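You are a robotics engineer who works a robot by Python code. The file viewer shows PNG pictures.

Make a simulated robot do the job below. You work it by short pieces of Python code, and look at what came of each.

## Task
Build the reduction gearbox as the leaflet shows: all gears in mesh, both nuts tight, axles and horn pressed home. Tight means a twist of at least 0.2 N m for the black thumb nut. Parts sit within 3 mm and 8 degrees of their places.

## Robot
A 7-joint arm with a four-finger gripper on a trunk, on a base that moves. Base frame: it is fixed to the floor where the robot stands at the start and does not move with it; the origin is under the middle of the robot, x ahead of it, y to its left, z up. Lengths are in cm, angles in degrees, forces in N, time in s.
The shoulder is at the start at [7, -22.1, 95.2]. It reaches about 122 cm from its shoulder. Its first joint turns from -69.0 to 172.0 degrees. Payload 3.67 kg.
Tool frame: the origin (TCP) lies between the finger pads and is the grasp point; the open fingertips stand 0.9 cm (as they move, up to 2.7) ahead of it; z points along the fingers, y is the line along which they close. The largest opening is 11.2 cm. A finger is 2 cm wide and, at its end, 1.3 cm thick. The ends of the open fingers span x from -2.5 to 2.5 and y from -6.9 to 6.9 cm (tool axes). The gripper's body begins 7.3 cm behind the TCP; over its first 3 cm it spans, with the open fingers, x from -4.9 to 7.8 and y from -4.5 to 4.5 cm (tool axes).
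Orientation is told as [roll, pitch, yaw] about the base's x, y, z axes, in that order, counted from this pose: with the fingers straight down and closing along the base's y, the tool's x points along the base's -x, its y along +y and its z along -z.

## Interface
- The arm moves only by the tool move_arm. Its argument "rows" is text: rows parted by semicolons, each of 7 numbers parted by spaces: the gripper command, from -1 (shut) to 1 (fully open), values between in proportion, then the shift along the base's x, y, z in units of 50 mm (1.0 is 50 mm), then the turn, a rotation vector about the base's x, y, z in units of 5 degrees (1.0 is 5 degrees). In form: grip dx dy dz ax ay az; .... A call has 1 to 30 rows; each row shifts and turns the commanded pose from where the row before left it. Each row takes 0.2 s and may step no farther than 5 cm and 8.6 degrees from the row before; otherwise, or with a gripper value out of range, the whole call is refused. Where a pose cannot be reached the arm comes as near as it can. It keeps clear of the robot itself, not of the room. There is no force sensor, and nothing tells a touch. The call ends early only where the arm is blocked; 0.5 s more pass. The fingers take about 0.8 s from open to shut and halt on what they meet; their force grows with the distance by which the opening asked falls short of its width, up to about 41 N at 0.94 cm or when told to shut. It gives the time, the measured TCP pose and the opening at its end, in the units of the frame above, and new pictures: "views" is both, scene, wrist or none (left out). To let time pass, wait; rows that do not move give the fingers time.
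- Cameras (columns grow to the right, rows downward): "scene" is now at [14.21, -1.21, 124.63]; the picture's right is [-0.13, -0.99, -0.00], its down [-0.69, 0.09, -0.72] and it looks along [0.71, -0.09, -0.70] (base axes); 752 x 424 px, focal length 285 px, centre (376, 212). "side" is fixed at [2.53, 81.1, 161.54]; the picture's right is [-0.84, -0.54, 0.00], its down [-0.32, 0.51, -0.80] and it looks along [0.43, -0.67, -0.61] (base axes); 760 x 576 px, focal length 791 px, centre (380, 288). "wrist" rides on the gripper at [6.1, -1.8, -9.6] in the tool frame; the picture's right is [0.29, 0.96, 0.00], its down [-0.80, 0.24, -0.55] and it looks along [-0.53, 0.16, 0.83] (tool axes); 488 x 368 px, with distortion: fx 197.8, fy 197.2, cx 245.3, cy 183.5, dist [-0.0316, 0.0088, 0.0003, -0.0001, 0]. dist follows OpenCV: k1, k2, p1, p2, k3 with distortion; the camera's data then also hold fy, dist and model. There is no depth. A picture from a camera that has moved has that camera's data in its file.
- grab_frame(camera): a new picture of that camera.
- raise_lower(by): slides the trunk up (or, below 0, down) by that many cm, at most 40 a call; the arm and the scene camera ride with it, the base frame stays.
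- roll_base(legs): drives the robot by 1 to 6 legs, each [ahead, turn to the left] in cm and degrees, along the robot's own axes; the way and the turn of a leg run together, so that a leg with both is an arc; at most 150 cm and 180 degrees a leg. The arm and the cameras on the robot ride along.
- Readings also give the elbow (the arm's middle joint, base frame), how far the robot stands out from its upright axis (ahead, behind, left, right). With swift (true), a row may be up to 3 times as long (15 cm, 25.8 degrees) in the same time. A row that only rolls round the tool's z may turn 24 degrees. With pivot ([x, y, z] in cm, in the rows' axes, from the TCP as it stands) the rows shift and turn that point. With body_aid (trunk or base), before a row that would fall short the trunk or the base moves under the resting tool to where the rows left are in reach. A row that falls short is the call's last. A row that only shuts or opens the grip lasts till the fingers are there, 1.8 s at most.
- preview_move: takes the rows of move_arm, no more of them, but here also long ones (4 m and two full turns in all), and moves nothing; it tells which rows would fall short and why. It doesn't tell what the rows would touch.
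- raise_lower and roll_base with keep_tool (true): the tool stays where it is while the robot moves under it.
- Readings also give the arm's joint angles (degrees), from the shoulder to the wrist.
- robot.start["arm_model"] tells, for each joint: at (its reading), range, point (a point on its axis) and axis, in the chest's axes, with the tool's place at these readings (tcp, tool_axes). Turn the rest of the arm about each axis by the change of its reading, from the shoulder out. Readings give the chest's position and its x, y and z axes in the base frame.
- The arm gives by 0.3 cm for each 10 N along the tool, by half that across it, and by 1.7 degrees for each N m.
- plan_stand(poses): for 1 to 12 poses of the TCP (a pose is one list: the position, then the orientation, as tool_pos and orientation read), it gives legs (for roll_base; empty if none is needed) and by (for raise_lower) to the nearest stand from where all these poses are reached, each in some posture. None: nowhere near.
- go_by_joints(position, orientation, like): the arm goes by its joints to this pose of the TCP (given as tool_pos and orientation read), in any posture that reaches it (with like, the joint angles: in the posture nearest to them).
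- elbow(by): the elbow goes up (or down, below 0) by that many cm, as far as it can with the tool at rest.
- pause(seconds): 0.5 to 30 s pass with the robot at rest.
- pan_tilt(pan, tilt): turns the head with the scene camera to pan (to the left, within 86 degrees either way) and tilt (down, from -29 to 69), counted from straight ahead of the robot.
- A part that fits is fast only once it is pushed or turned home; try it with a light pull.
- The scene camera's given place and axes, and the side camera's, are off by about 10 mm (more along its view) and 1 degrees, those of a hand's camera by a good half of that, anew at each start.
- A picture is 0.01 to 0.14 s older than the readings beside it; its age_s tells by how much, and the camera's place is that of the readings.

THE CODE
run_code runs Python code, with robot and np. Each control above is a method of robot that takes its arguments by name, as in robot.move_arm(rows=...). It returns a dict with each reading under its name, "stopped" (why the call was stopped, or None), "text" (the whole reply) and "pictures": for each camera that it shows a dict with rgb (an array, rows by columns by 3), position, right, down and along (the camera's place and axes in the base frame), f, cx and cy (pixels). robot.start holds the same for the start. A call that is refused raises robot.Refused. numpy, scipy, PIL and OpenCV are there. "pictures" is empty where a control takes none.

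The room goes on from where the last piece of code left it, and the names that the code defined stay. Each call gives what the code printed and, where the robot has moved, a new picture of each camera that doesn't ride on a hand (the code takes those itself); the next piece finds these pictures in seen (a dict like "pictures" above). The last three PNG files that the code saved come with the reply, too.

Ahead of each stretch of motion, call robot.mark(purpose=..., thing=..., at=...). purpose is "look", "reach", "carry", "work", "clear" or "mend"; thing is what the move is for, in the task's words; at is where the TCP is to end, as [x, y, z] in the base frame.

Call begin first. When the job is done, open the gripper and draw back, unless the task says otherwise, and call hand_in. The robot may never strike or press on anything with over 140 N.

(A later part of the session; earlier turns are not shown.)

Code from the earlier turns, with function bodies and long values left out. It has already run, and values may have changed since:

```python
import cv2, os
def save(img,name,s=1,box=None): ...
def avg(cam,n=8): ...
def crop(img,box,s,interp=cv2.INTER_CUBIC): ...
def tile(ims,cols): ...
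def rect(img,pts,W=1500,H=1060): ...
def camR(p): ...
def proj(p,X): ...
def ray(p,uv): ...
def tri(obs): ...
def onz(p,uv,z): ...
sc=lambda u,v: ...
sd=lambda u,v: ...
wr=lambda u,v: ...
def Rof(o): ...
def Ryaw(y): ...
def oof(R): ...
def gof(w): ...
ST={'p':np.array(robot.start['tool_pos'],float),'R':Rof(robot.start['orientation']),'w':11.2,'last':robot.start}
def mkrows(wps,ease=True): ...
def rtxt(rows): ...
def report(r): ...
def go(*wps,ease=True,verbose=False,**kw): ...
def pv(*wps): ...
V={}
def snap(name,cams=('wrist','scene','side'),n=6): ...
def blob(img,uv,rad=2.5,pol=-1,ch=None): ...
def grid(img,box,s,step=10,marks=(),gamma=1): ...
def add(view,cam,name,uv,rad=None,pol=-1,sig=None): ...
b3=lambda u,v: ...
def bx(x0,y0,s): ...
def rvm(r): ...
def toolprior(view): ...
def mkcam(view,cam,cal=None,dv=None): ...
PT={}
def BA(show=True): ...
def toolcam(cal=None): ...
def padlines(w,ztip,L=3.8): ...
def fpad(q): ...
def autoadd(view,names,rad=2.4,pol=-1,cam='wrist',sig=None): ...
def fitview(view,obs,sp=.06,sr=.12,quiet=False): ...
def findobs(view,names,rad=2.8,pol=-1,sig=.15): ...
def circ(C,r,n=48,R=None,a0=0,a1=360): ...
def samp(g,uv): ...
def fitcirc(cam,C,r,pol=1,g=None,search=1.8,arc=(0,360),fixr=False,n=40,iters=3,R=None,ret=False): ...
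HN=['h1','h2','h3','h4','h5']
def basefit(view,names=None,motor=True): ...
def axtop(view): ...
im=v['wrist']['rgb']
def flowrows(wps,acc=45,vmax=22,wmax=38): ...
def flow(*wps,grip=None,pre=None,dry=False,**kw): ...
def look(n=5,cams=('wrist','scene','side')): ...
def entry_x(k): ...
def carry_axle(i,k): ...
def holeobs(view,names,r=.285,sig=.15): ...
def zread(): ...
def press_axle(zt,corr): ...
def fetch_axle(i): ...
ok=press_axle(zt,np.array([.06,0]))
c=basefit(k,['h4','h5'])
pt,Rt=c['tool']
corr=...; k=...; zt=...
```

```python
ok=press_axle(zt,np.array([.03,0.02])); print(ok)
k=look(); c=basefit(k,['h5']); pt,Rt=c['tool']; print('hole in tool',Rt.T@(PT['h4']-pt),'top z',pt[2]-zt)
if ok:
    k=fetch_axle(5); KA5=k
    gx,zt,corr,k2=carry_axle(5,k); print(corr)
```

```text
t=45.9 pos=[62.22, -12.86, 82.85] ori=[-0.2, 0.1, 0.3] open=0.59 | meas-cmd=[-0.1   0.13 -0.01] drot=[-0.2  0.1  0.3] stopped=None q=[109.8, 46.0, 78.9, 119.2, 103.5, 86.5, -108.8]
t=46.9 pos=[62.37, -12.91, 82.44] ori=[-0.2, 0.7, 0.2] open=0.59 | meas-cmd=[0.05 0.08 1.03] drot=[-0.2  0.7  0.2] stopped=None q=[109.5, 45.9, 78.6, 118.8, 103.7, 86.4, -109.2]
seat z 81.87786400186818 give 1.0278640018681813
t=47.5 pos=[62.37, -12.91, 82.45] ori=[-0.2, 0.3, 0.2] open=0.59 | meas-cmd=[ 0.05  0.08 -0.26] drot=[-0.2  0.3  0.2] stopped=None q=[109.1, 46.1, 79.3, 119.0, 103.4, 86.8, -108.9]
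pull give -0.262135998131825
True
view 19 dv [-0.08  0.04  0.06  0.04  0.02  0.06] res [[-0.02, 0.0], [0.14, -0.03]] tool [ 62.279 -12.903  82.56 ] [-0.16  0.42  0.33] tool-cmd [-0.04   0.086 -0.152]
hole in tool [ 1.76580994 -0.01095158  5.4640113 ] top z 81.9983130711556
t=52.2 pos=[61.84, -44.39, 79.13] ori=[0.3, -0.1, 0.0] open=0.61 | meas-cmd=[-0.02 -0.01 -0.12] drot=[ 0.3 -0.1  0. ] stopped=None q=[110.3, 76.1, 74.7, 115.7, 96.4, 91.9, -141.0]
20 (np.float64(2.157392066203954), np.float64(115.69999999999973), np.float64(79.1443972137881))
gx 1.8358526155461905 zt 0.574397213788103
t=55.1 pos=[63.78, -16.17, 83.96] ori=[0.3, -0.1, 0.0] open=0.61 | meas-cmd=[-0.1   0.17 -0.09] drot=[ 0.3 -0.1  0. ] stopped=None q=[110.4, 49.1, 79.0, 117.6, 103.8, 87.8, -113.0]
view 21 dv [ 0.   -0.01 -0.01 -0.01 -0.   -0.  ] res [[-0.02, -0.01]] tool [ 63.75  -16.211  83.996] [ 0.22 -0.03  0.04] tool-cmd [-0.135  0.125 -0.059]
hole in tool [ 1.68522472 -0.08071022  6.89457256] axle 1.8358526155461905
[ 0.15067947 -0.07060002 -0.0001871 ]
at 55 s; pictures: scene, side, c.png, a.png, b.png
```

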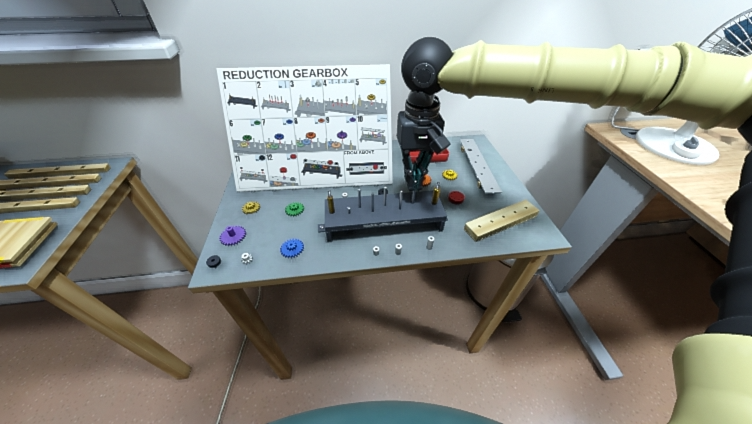

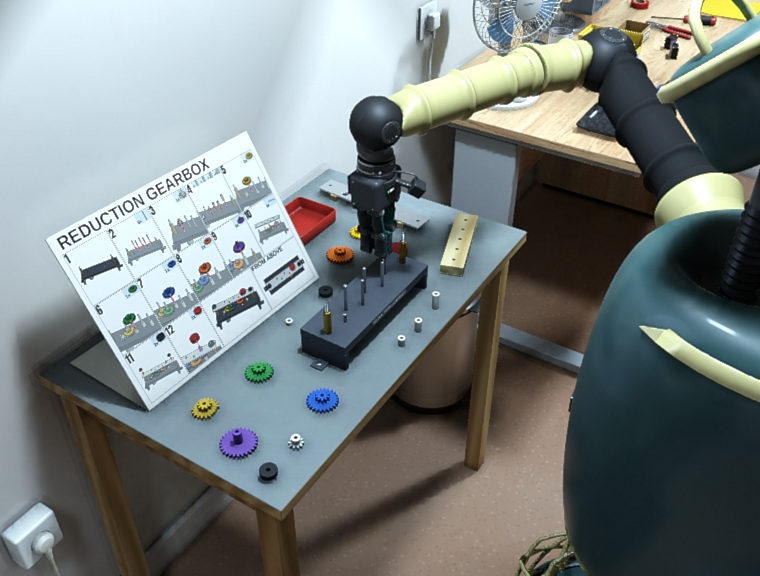

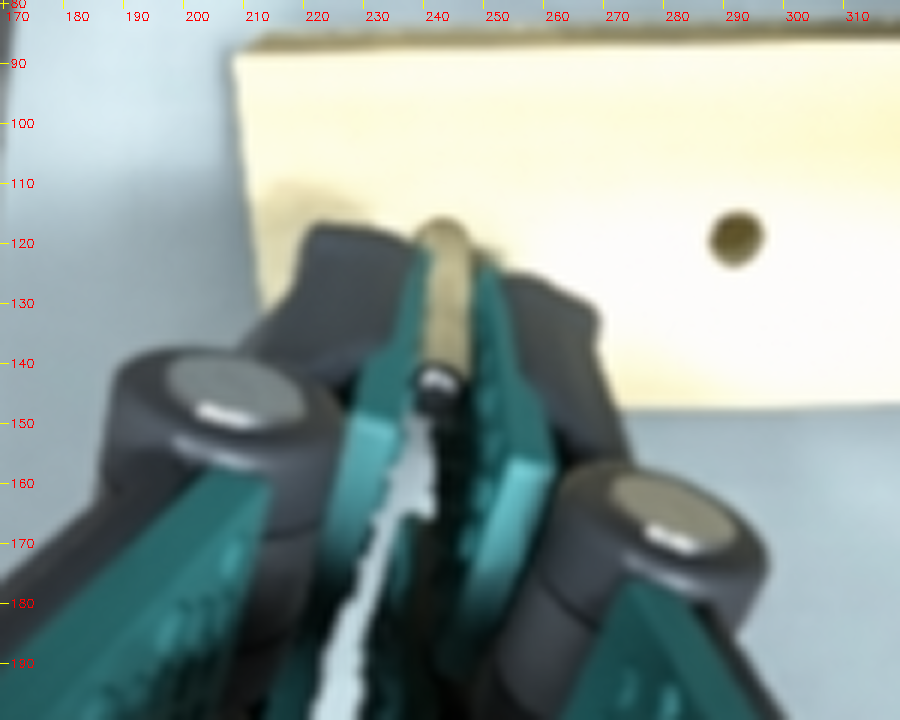

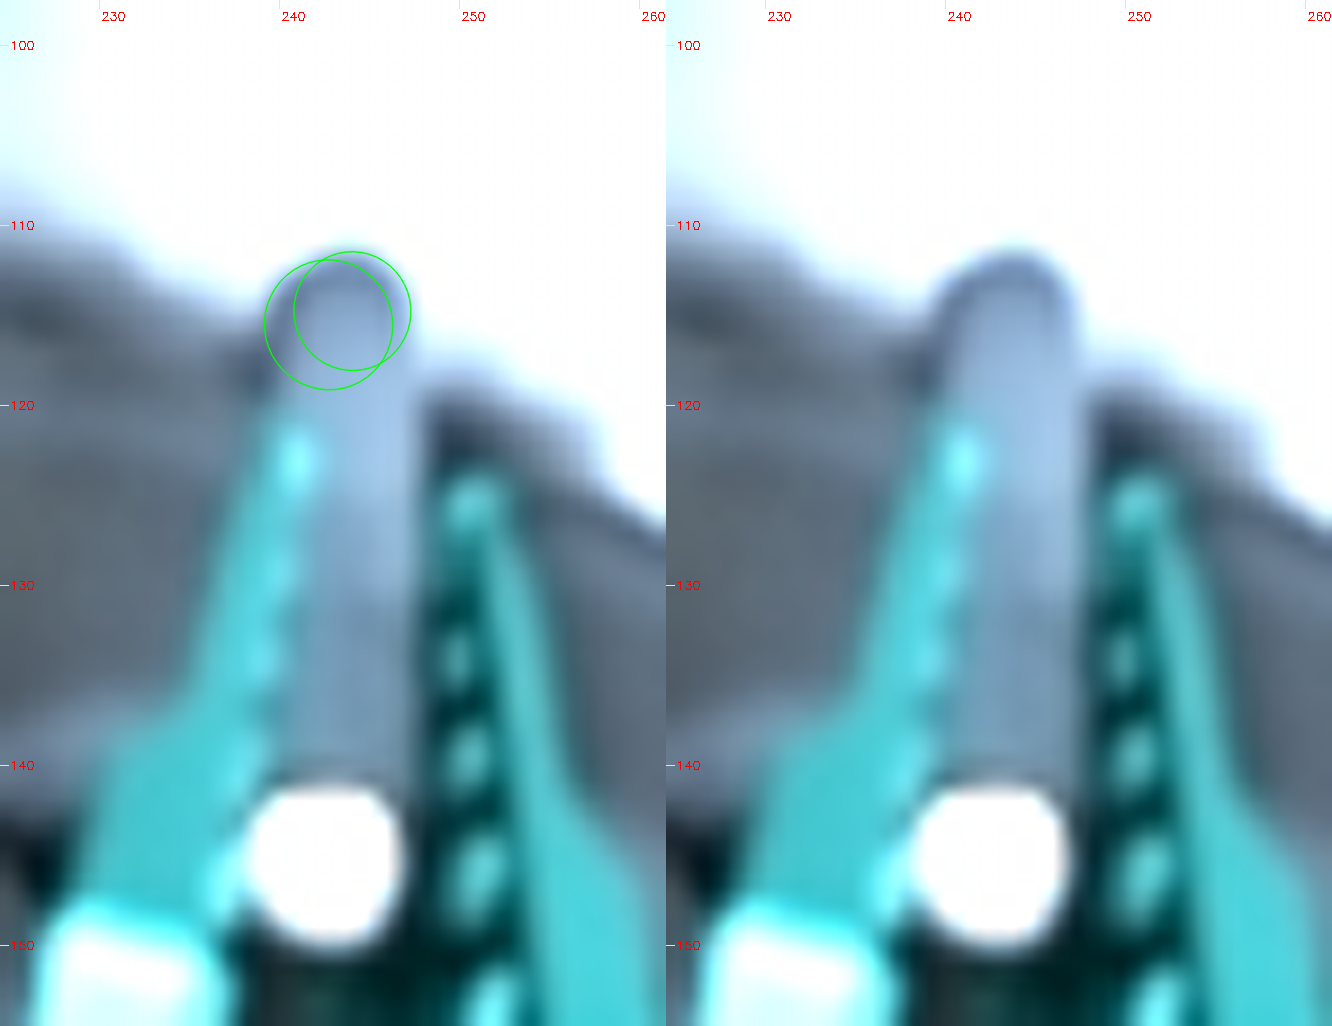

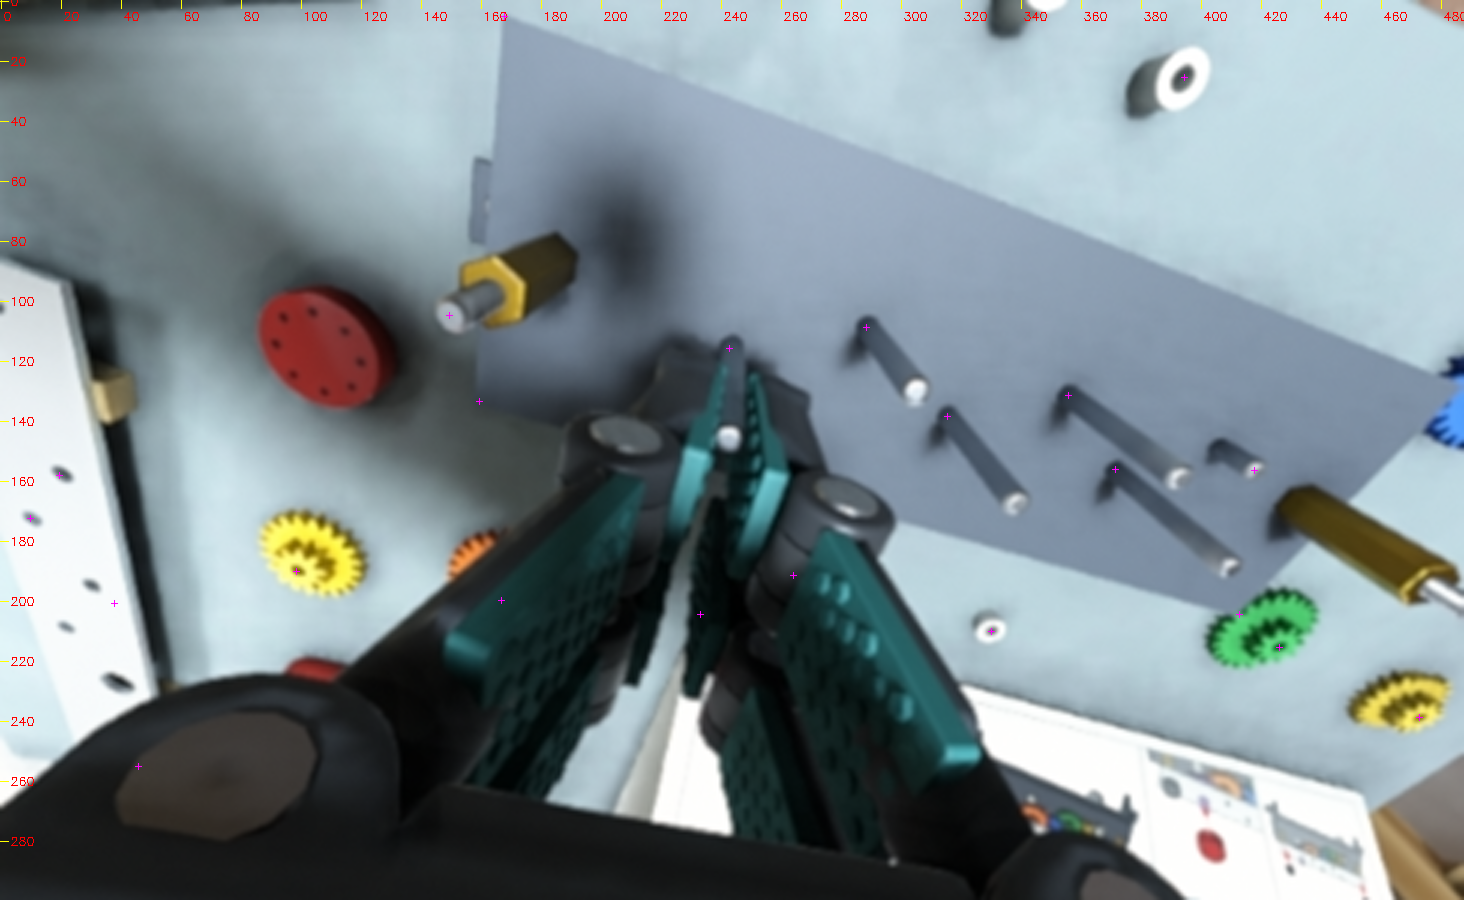

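```python
ok=press_axle(zt,np.array([.07,-.05])); print(ok)
k=look(); c=basefit(k,[]); pt,Rt=c['tool']; print('hole in tool',Rt.T@(PT['h5']-pt),'top z',pt[2]-zt)
save(tile([grid(V['5']['wrist']['rgb'],(440,70,488,130),12),grid(V['1']['wrist']['rgb'],(365,105,405,145),14),grid(V['5']['wrist']['rgb'],(260,85,300,125),14),grid(V['15']['wrist']['rgb'],(325,112,365,152),14),grid(V['21']['wrist']['rgb'],(392,135,432,175),14),grid(V['2']['side']['rgb'],(281,426,311,456),18)],3),'a.png')
```

```text
t=56.1 pos=[63.94, -16.29, 82.82] ori=[0.4, -0.1, 0.0] open=0.61 | meas-cmd=[-0.01  0.1  -0.05] drot=[ 0.4 -0.1  0. ] stopped=None q=[109.7, 49.2, 78.4, 117.7, 103.0, 86.9, -113.1]
t=57.2 pos=[63.78, -16.33, 82.55] ori=[0.3, 0.7, 0.0] open=0.61 | meas-cmd=[-0.17  0.06  1.13] drot=[ 0.3  0.7 -0. ] stopped=None q=[108.7, 49.0, 78.9, 117.2, 103.0, 87.4, -113.3]
seat z 81.9756027862119 give 1.1256027862118998
t=57.8 pos=[63.75, -16.33, 82.56] ori=[0.3, 0.1, 0.0] open=0.61 | meas-cmd=[-0.2   0.06 -0.16] drot=[ 0.3  0.1 -0. ] stopped=None q=[109.0, 49.1, 78.8, 117.7, 102.7, 87.2, -112.9]
pull give -0.16439721378810646
True
view 22 dv [-0.01  0.07  0.08  0.09  0.02  0.  ] res [[0.08, 0.05]] tool [ 63.895 -16.294  82.595] [0.27 0.15 0.05] tool-cmd [-0.06   0.091 -0.13 ]
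hole in tool [1.81133315e+00 4.52229093e-03 5.49966260e+00] top z 82.02048965993612
at 58 s; pictures: scene, side, a.png
```

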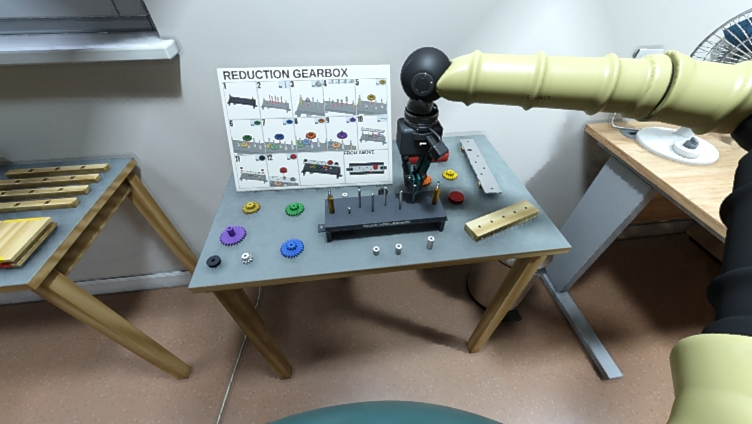

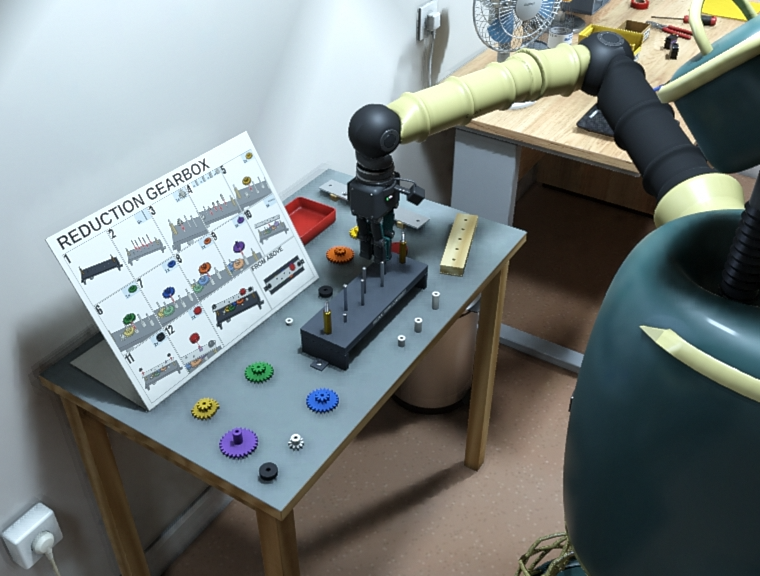

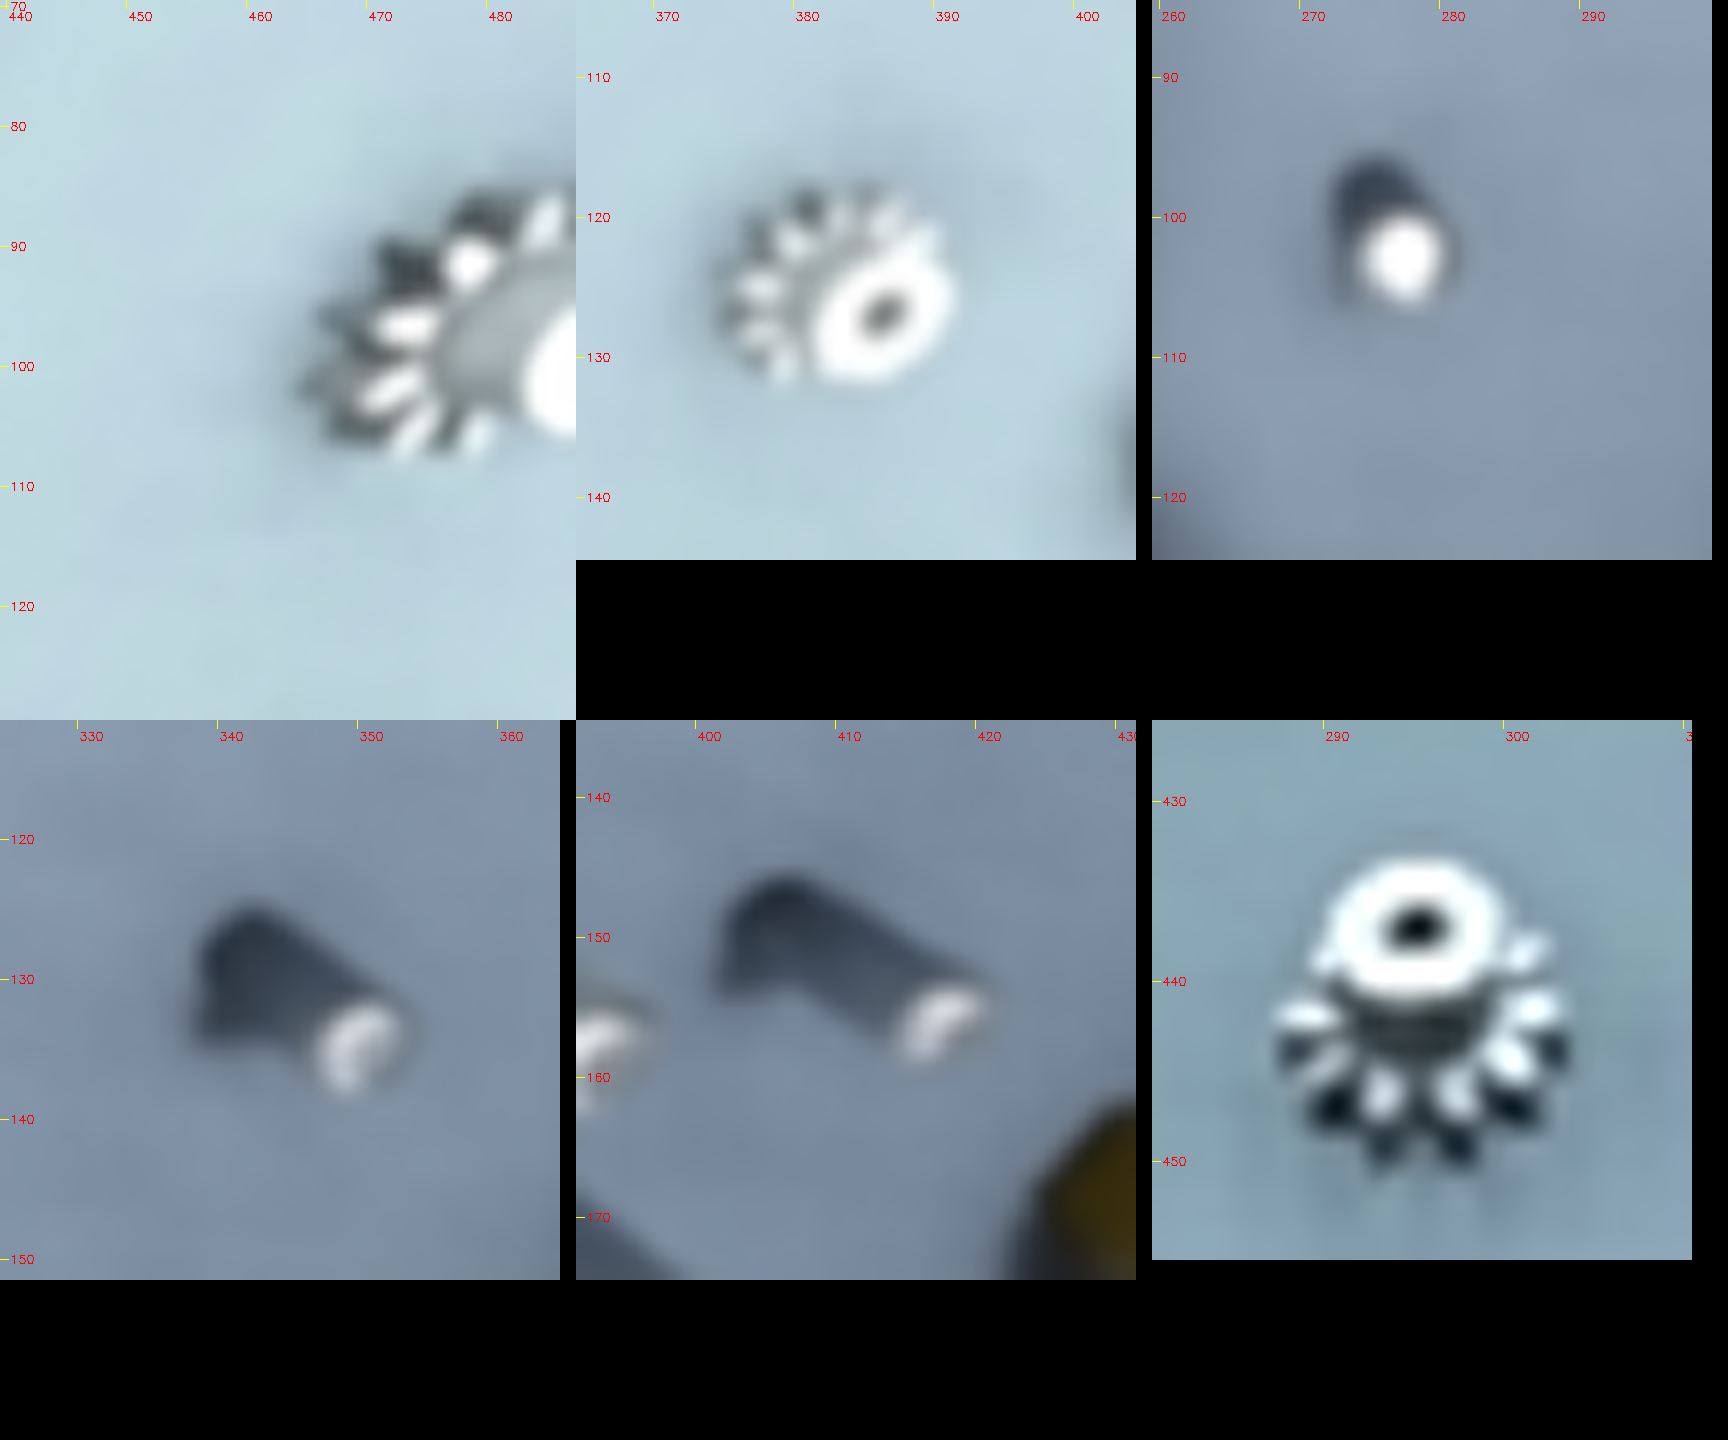

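```python
def tcp_for(obj,gx,yaw,z,gy=0):
    R=Ryaw(yaw); p=np.array([obj[0],obj[1],0.])-R@np.array([gx,gy,0]); p[2]=z; return p
def letgo(w,thing,dz=0,zc=87.5):
    p=ST['p']
    robot.mark(purpose='clear',thing=thing,at=[p[0],p[1],zc])
    r=robot.move_arm(rows=rtxt([[gof(w),0,0,dz/5,0,0,0],[gof(w),0,0,0,0,0,0]])); ST['p']=p+[0,0,dz]; ST['w']=w; ST['last']=r
letgo(1.3,'axle',-.15)
p=ST['p'].copy(); g=tcp_for(PT['pinion'],-1.75,8,75.25)+[0,-.06,0]
robot.mark(purpose='reach',thing='pinion',at=list(g))
flow(dict(p=[p[0],p[1],87.8],v=14,r=2),dict(p=[56,10,87.5],yaw=6,w=2.6,r=6),dict(p=g+[0,0,5],yaw=8,r=2.5),dict(p=g,w=2.4,v=8),grip=0)
k=look(8); KP=k; c=mkcam(k,'wrist')
save(grid(c['rgb'],(0,0,488,300),3,step=20,marks=[proj(c,PT[n])[0] for n in PT]),'a.png')
save(grid(c['rgb'],(195,150,265,220),14),'b.png')
save(grid(V[k]['side']['rgb'],(250,380,340,480),10),'c.png')
```

```text
t=62.5 pos=[52.29, 20.79, 75.19] ori=[0.2, -0.2, 7.8] open=2.35 | meas-cmd=[-0.03  0.15 -0.06] drot=[ 0.23 -0.17 -0.2 ] stopped=None q=[105.1, 8.1, 78.9, 111.5, 100.8, 76.3, -87.0]
Traceback (most recent call last):
  File "code29", line 13, in <module>
    save(grid(c['rgb'],(0,0,488,300),3,step=20,marks=[proj(c,PT[n])[0] for n in PT]),'a.png')
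         ~~~~^^^^^^^^^^^^^^^^^^^^^^^^^^^^^^^^^^^^^^^^^^^^^^^^^^^^^^^^^^^^^^^^^^^^^^^
  File "code8", line 31, in grid
    cv2.drawMarker(a,(int(round(X)),int(round(Y))),(255,0,255),cv2.MARKER_CROSS,7,1)
    ~~~~~~~~~~~~~~^^^^^^^^^^^^^^^^^^^^^^^^^^^^^^^^^^^^^^^^^^^^^^^^^^^^^^^^^^^^^^^^^^
cv2.error: OpenCV(4.12.0) :-1: error: (-5:Bad argument) in function 'drawMarker'
> Overload resolution failed:
>  - Can't parse 'position'. Sequence item with index 0 has a wrong type
>  - Can't parse 'position'. Sequence item with index 0 has a wrong type
at 63 s; pictures: scene, side
```

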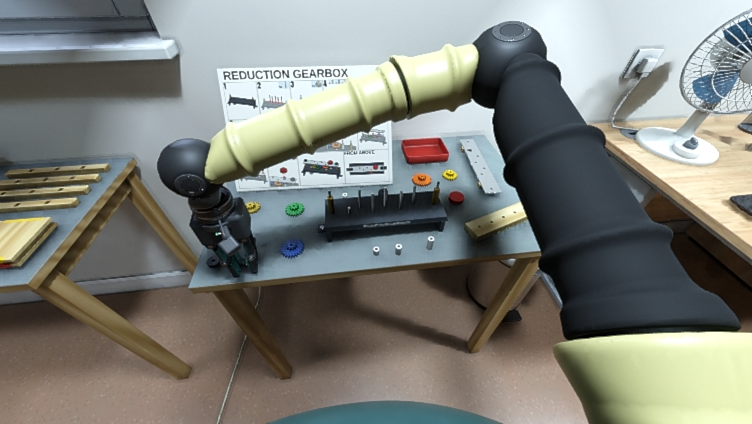

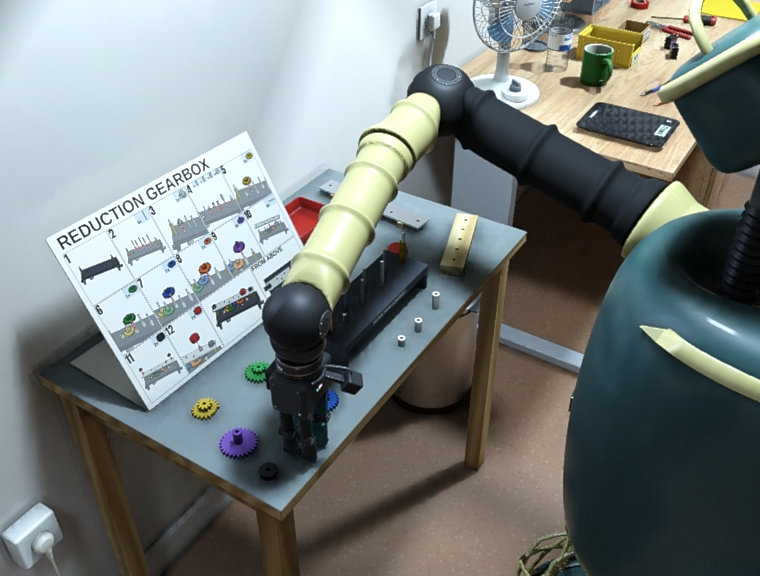

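```python
_grid=grid
def grid(img,box,s,step=10,marks=(),gamma=1):
    return _grid(img,box,s,step,[m for m in marks if np.all(np.isfinite(m)) and np.abs(m).max()<3000],gamma)
save(grid(c['rgb'],(0,0,488,300),3,step=20,marks=[proj(c,PT[n])[0] for n in PT]),'a.png')
save(tile([grid(c['rgb'],(195,150,265,220),11,marks=padlines(2.35,2.7,4.7)+[proj(c,circ(PT['pinion'],.72))]),grid(c['rgb'],(195,150,265,220),11,gamma=.6)],2),'b.png')
save(tile([grid(V[k]['side']['rgb'],(260,400,340,480),10,gamma=.6),grid(V[k]['scene']['rgb'],(210,220,270,285),12,gamma=.6)],2),'c.png')
```

```text
at 63 s; pictures: a.png, b.png, c.png
```

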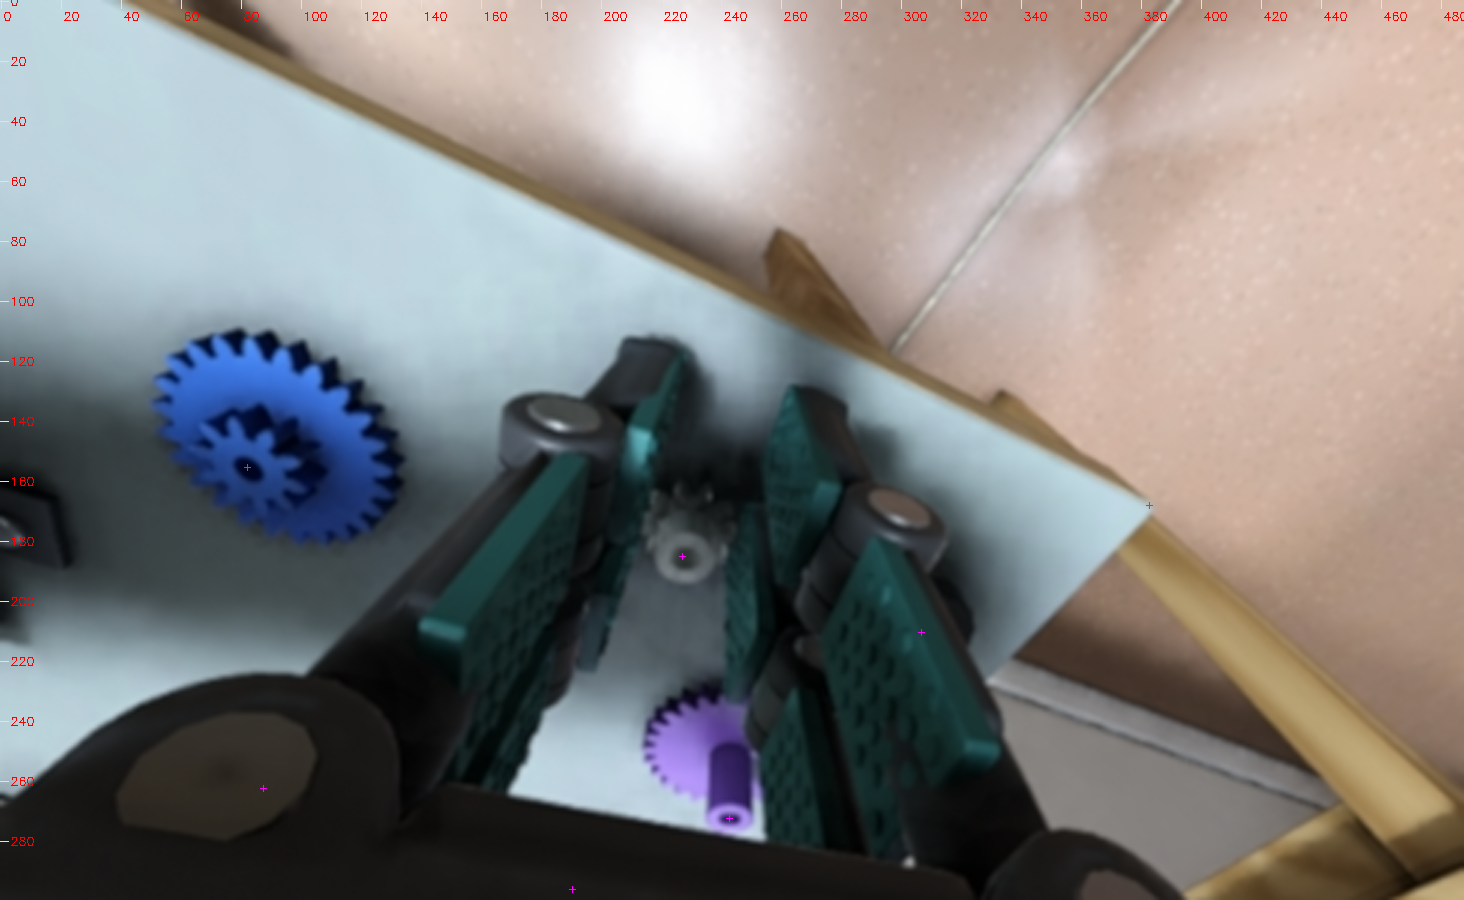

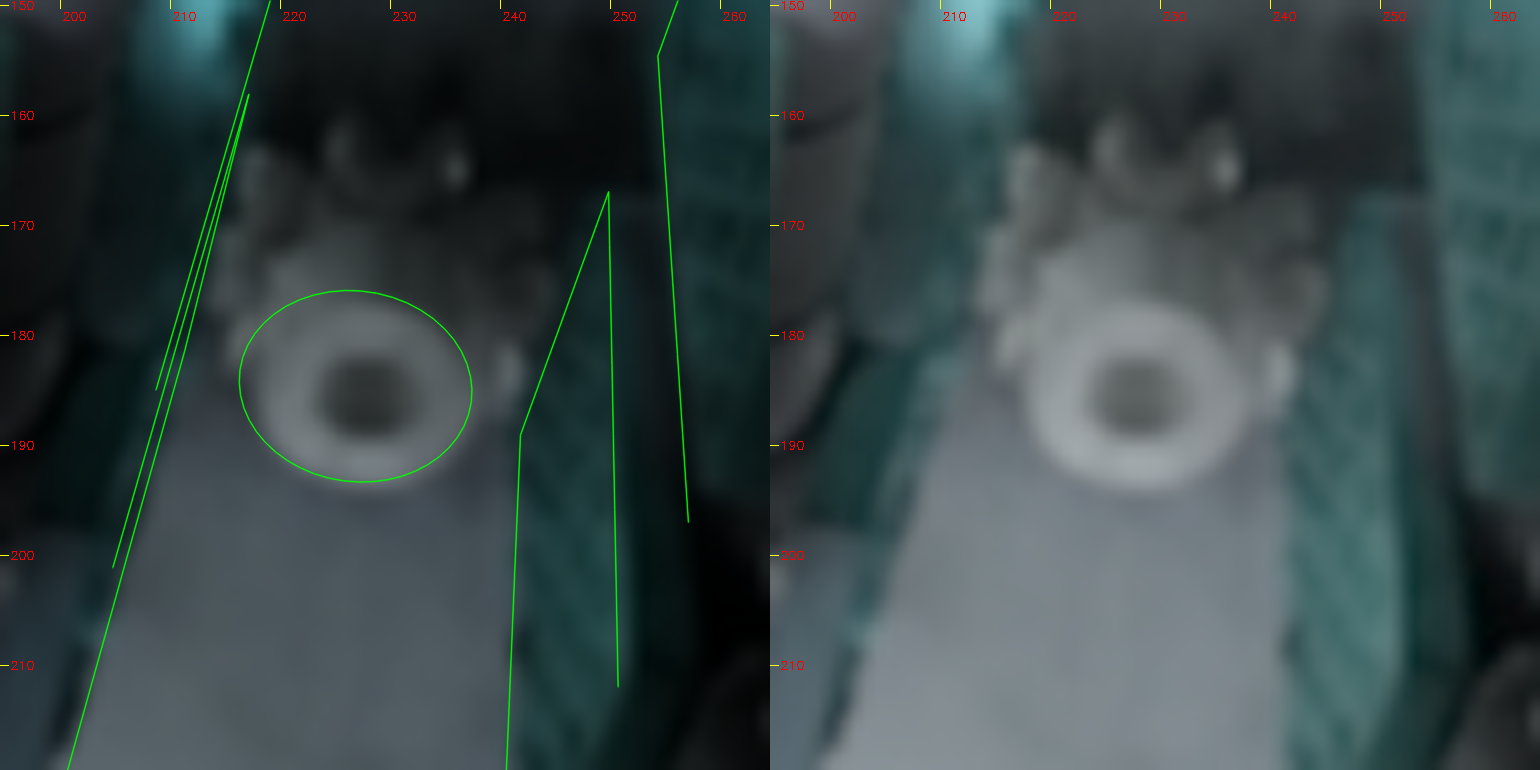

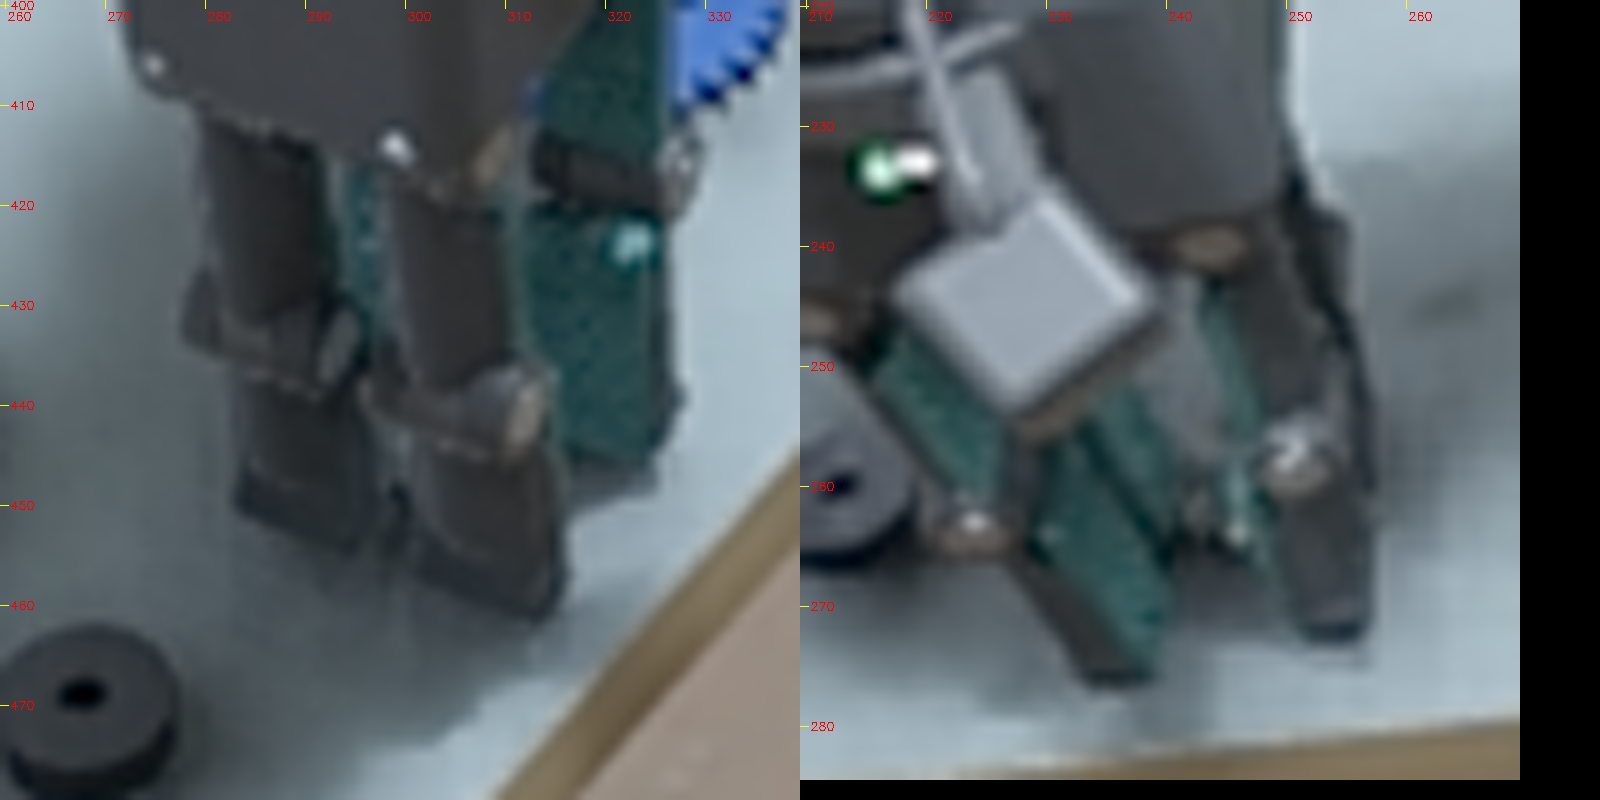

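```python
robot.mark(purpose='mend',thing='pinion',at=list(ST['p']+[0,0,.3]))
r=robot.move_arm(rows=rtxt([[gof(2.9),0,0,0,0,0,0],[gof(2.9),0,-.01,.3/5,0,0,0],[gof(2.9),0,0,0,0,0,0],[-1,0,0,0,0,0,0]])); ST['p']=ST['p']+[0,-.05,.3]; ST['w']=0; report(r)
k=look(8); KP=k; c=mkcam(k,'wrist')
save(tile([grid(c['rgb'],(195,150,265,220),11,marks=padlines(r['opening'],2.7,4.7)+[proj(c,circ(PT['pinion'],.68))],gamma=.6),grid(c['rgb'],(195,150,265,220),11,gamma=.6)],2),'b.png')
```

```text
t=63.9 pos=[52.33, 20.74, 75.42] ori=[0.2, -0.2, 7.8] open=1.35 | meas-cmd=[ 0.01  0.15 -0.13] drot=[ 0.23 -0.17 -0.2 ] stopped=None q=[105.3, 8.2, 79.1, 111.5, 101.0, 76.4, -87.2]
at 64 s; pictures: scene, side, b.png
```

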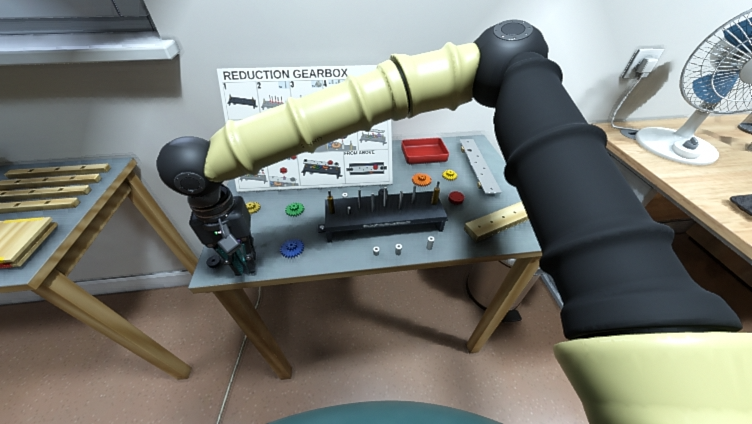

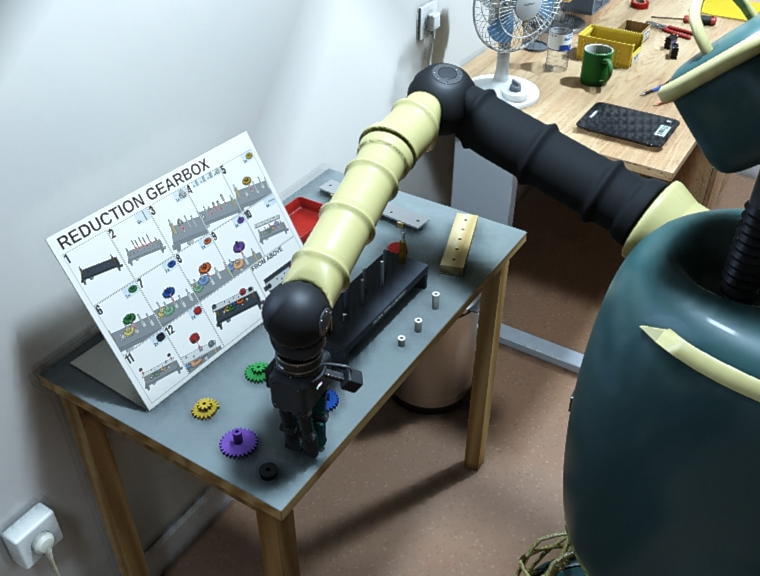

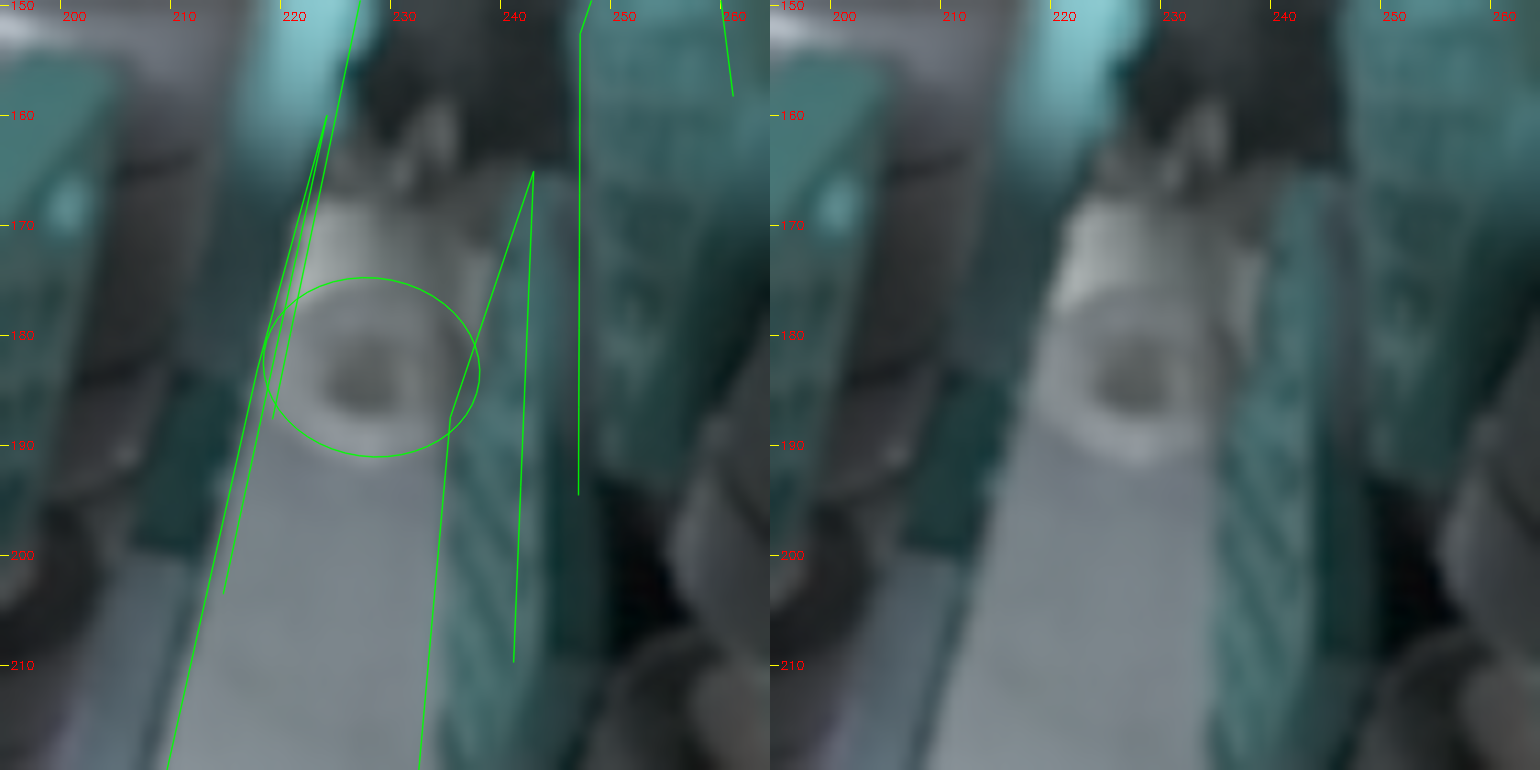

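```python
def gripmask(w,held=None,dil=4):
    m=np.zeros((368,488),np.uint8); tc=toolcam()
    def hull(P): cv2.fillConvexPoly(m,cv2.convexHull(np.round(proj(tc,P)).astype(np.int32)),1)
    for s in(-1,1):
        hull([[x,s*y,z] for x in(-2.55,2.55) for y in(w/2-.05,w/2+1.35) for z in(2.75,-2.2)])
        hull([[x,s*y,z] for x in(-2.7,2.7) for y in(w/2,w/2+2.1) for z in(-1.3,-3.2)])
        hull([[x,s*y,z] for x in(-2.6,2.6) for y,z in((w/2,-2.5),(w/2+2.1,-2.5),(1.2,-6.5),(max(3.8,w/2+1.8),-6.5))])
    cv2.fillPoly(m,[np.array([[0,245],[60,222],[125,222],[140,258],[330,272],[380,272],[450,368],[0,368]])],1)
    if held is not None:
        for C,r in held: hull(circ(C,r))
    return cv2.dilate(m,np.ones((2*dil+1,2*dil+1),np.uint8))
def edgesearch(cam,X,T,mask,search=2.5,pol=None,minst=6):
    P=proj(cam,X); TT=proj(cam,X+1e-3*T)-P; N=np.stack([TT[:,1],-TT[:,0]],1); N/=np.linalg.norm(N,axis=1)[:,None]+1e-12
    ok=(P[:,0]>5)&(P[:,0]<482)&(P[:,1]>5)&(P[:,1]<362)&(((X-cam['position'])@cam['along'])>3)
    ok[ok]&=mask[np.round(P[ok,1]).astype(int),np.round(P[ok,0]).astype(int)]==0
    idx=np.where(ok)[0]
    if len(idx)==0: return idx,P[idx],N[idx],np.zeros(0)
    P,N=P[idx],N[idx]; ss=np.arange(-search,search+.01,.1); Q=P[:,None]+ss[None,:,None]*N[:,None]
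    g=cam['rgb']; gr=np.linalg.norm(samp(g,Q+.5*N[:,None])-samp(g,Q-.5*N[:,None]),axis=-1)
    k=gr.argmax(1); st=gr.max(1); ok=(k>0)&(k<len(ss)-1)&(st>minst)
    return idx[ok],Q[np.arange(len(k)),k][ok],N[ok],st[ok]
def seg(a,b,n):
    a,b=np.array(a,float),np.array(b,float); X=a+np.linspace(.03,.97,n)[:,None]*(b-a); return X,np.tile((b-a)/np.linalg.norm(b-a),(n,1))
ZB=77.105
# calibrate base edges from the views whose poses came from the holes
E={'near':[], 'far':[], 'left':[], 'right':[]}
init={'near':((56.75,4,ZB),(56.8,-22.7,ZB)),'far':((65.6,4,ZB),(65.6,-22.7,ZB)),'left':((56.8,4.05,ZB),(65.6,4.05,ZB)),'right':((56.8,-22.75,ZB),(65.6,-22.75,ZB))}
for kk in ['5','6','7','10','12','13','15','16','18','19']:
    cc=mkcam(kk,'wrist'); m=gripmask(.6); out=kk
    for n,(a,b) in init.items():
        X,T=seg(a,b,40); i,uv,N,st=edgesearch(cc,X,T,m,3)
        if len(i)>5:
            W=np.array([onz(cc,u,ZB) for u in uv]); E[n].append(W); j=0 if n in('near','far') else 1
            out+=f' | {n} {np.median(W[:,j]):.3f} n{len(i)}'
    print(out)
from scipy.stats import theilslopes
for n in E:
    W=np.concatenate(E[n]); j=0 if n in('near','far') else 1
    sl=theilslopes(W[:,j],W[:,1-j]-np.median(W[:,1-j])); print(n,round(sl[0],4),round(sl[1],3),np.median(W[:,1-j]))
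# axle tops and stud tops
for kk in ['15','16','18','19','21','22']:
    cc=mkcam(kk,'wrist'); m=gripmask(.6); out=kk
    for n in HN[:4]:
        X=PT[n].copy(); X[2]=81.97; uv=proj(cc,X)[0]
        if m[int(uv[1]),int(uv[0])]==0 and int(n[1])<{'15':3,'16':3,'18':4,'19':4,'21':5,'22':5}[kk]:
            C,rr,sd_,nn=fitcirc(cc,X,.25,pol=-1,ret=True); out+=f' | {n} {np.round(C-X,2)[:2]} r{rr:.2f}'
    print(out)
im=V['21']['wrist']['rgb'].copy(); im[gripmask(.6)>0]*=.5; save(im,'a.png',2)
```

```text
5 | near 56.772 n23 | far 65.753 n18 | left 4.050 n39 | right -22.897 n15
6 | near 56.785 n22 | far 65.753 n16 | left 4.041 n37
7 | near 56.789 n21 | far 65.746 n16 | left 4.016 n32
10 | near 56.791 n20 | far 65.748 n16 | left 4.018 n34
12 | near 56.711 n34 | far 65.737 n13 | left 4.020 n34 | right -22.873 n24
13 | near 56.723 n33 | far 65.744 n13 | left 4.023 n33 | right -22.877 n15
15 | near 56.781 n31 | far 65.730 n17 | left 4.009 n34 | right -22.845 n22
16 | near 56.784 n30 | far 65.743 n16 | left 4.040 n33 | right -22.873 n24
18 | near 56.703 n40 | far 65.697 n13 | left 3.990 n34 | right -22.844 n36
19 | near 56.691 n40 | far 65.696 n11 | left 4.038 n31 | right -22.879 n30
near 0.0008 56.743 -5.813962475791339
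far -0.0004 65.742 -16.14683900998108
left -0.0002 4.026 60.65884374715635
right -0.0039 -22.873 62.67569913993657
15 | h1 [0.01 0.03] r0.18 | h2 [0.06 0.08] r0.20
16 | h1 [0.05 0.16] r0.12 | h2 [0.11 0.14] r0.22
18 | h1 [0.03 0.18] r0.13 | h2 [ 0.01 -0.05] r0.21
19 | h1 [0.08 0.26] r0.15 | h2 [-0.03  0.05] r0.21
21 | h1 [-0.04  0.03] r0.45 | h2 [0.01 0.18] r0.13 | h3 [0.   0.12] r0.11 | h4 [0.04 0.14] r0.20
numpy/_core/fromnumeric.py:3860: RuntimeWarning: Mean of empty slice.
  return _methods._mean(a, axis=axis, dtype=dtype,
numpy/_core/_methods.py:144: RuntimeWarning: invalid value encountered in divide
  ret = ret.dtype.type(ret / rcount)
Traceback (most recent call last):
  File "code32", line 47, in <module>
    C,rr,sd_,nn=fitcirc(cc,X,.25,pol=-1,ret=True); out+=f' | {n} {np.round(C-X,2)[:2]} r{rr:.2f}'
                ~~~~~~~^^^^^^^^^^^^^^^^^^^^^^^^^^
  File "code16", line 29, in fitcirc
    s=least_squares(f,[C[0],C[1],r],loss='soft_l1',f_scale=.25)
  File "code16", line 28, in f
    def f(q): return wt*(np.hypot(W[:,0]-q[0],W[:,1]-q[1])-(r if fixr else q[2]))/pxs
                                  ~^^^^^
IndexError: too many indices for array: array is 1-dimensional, but 2 were indexed
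at 64 s; pictures: none, as the robot has not moved
```

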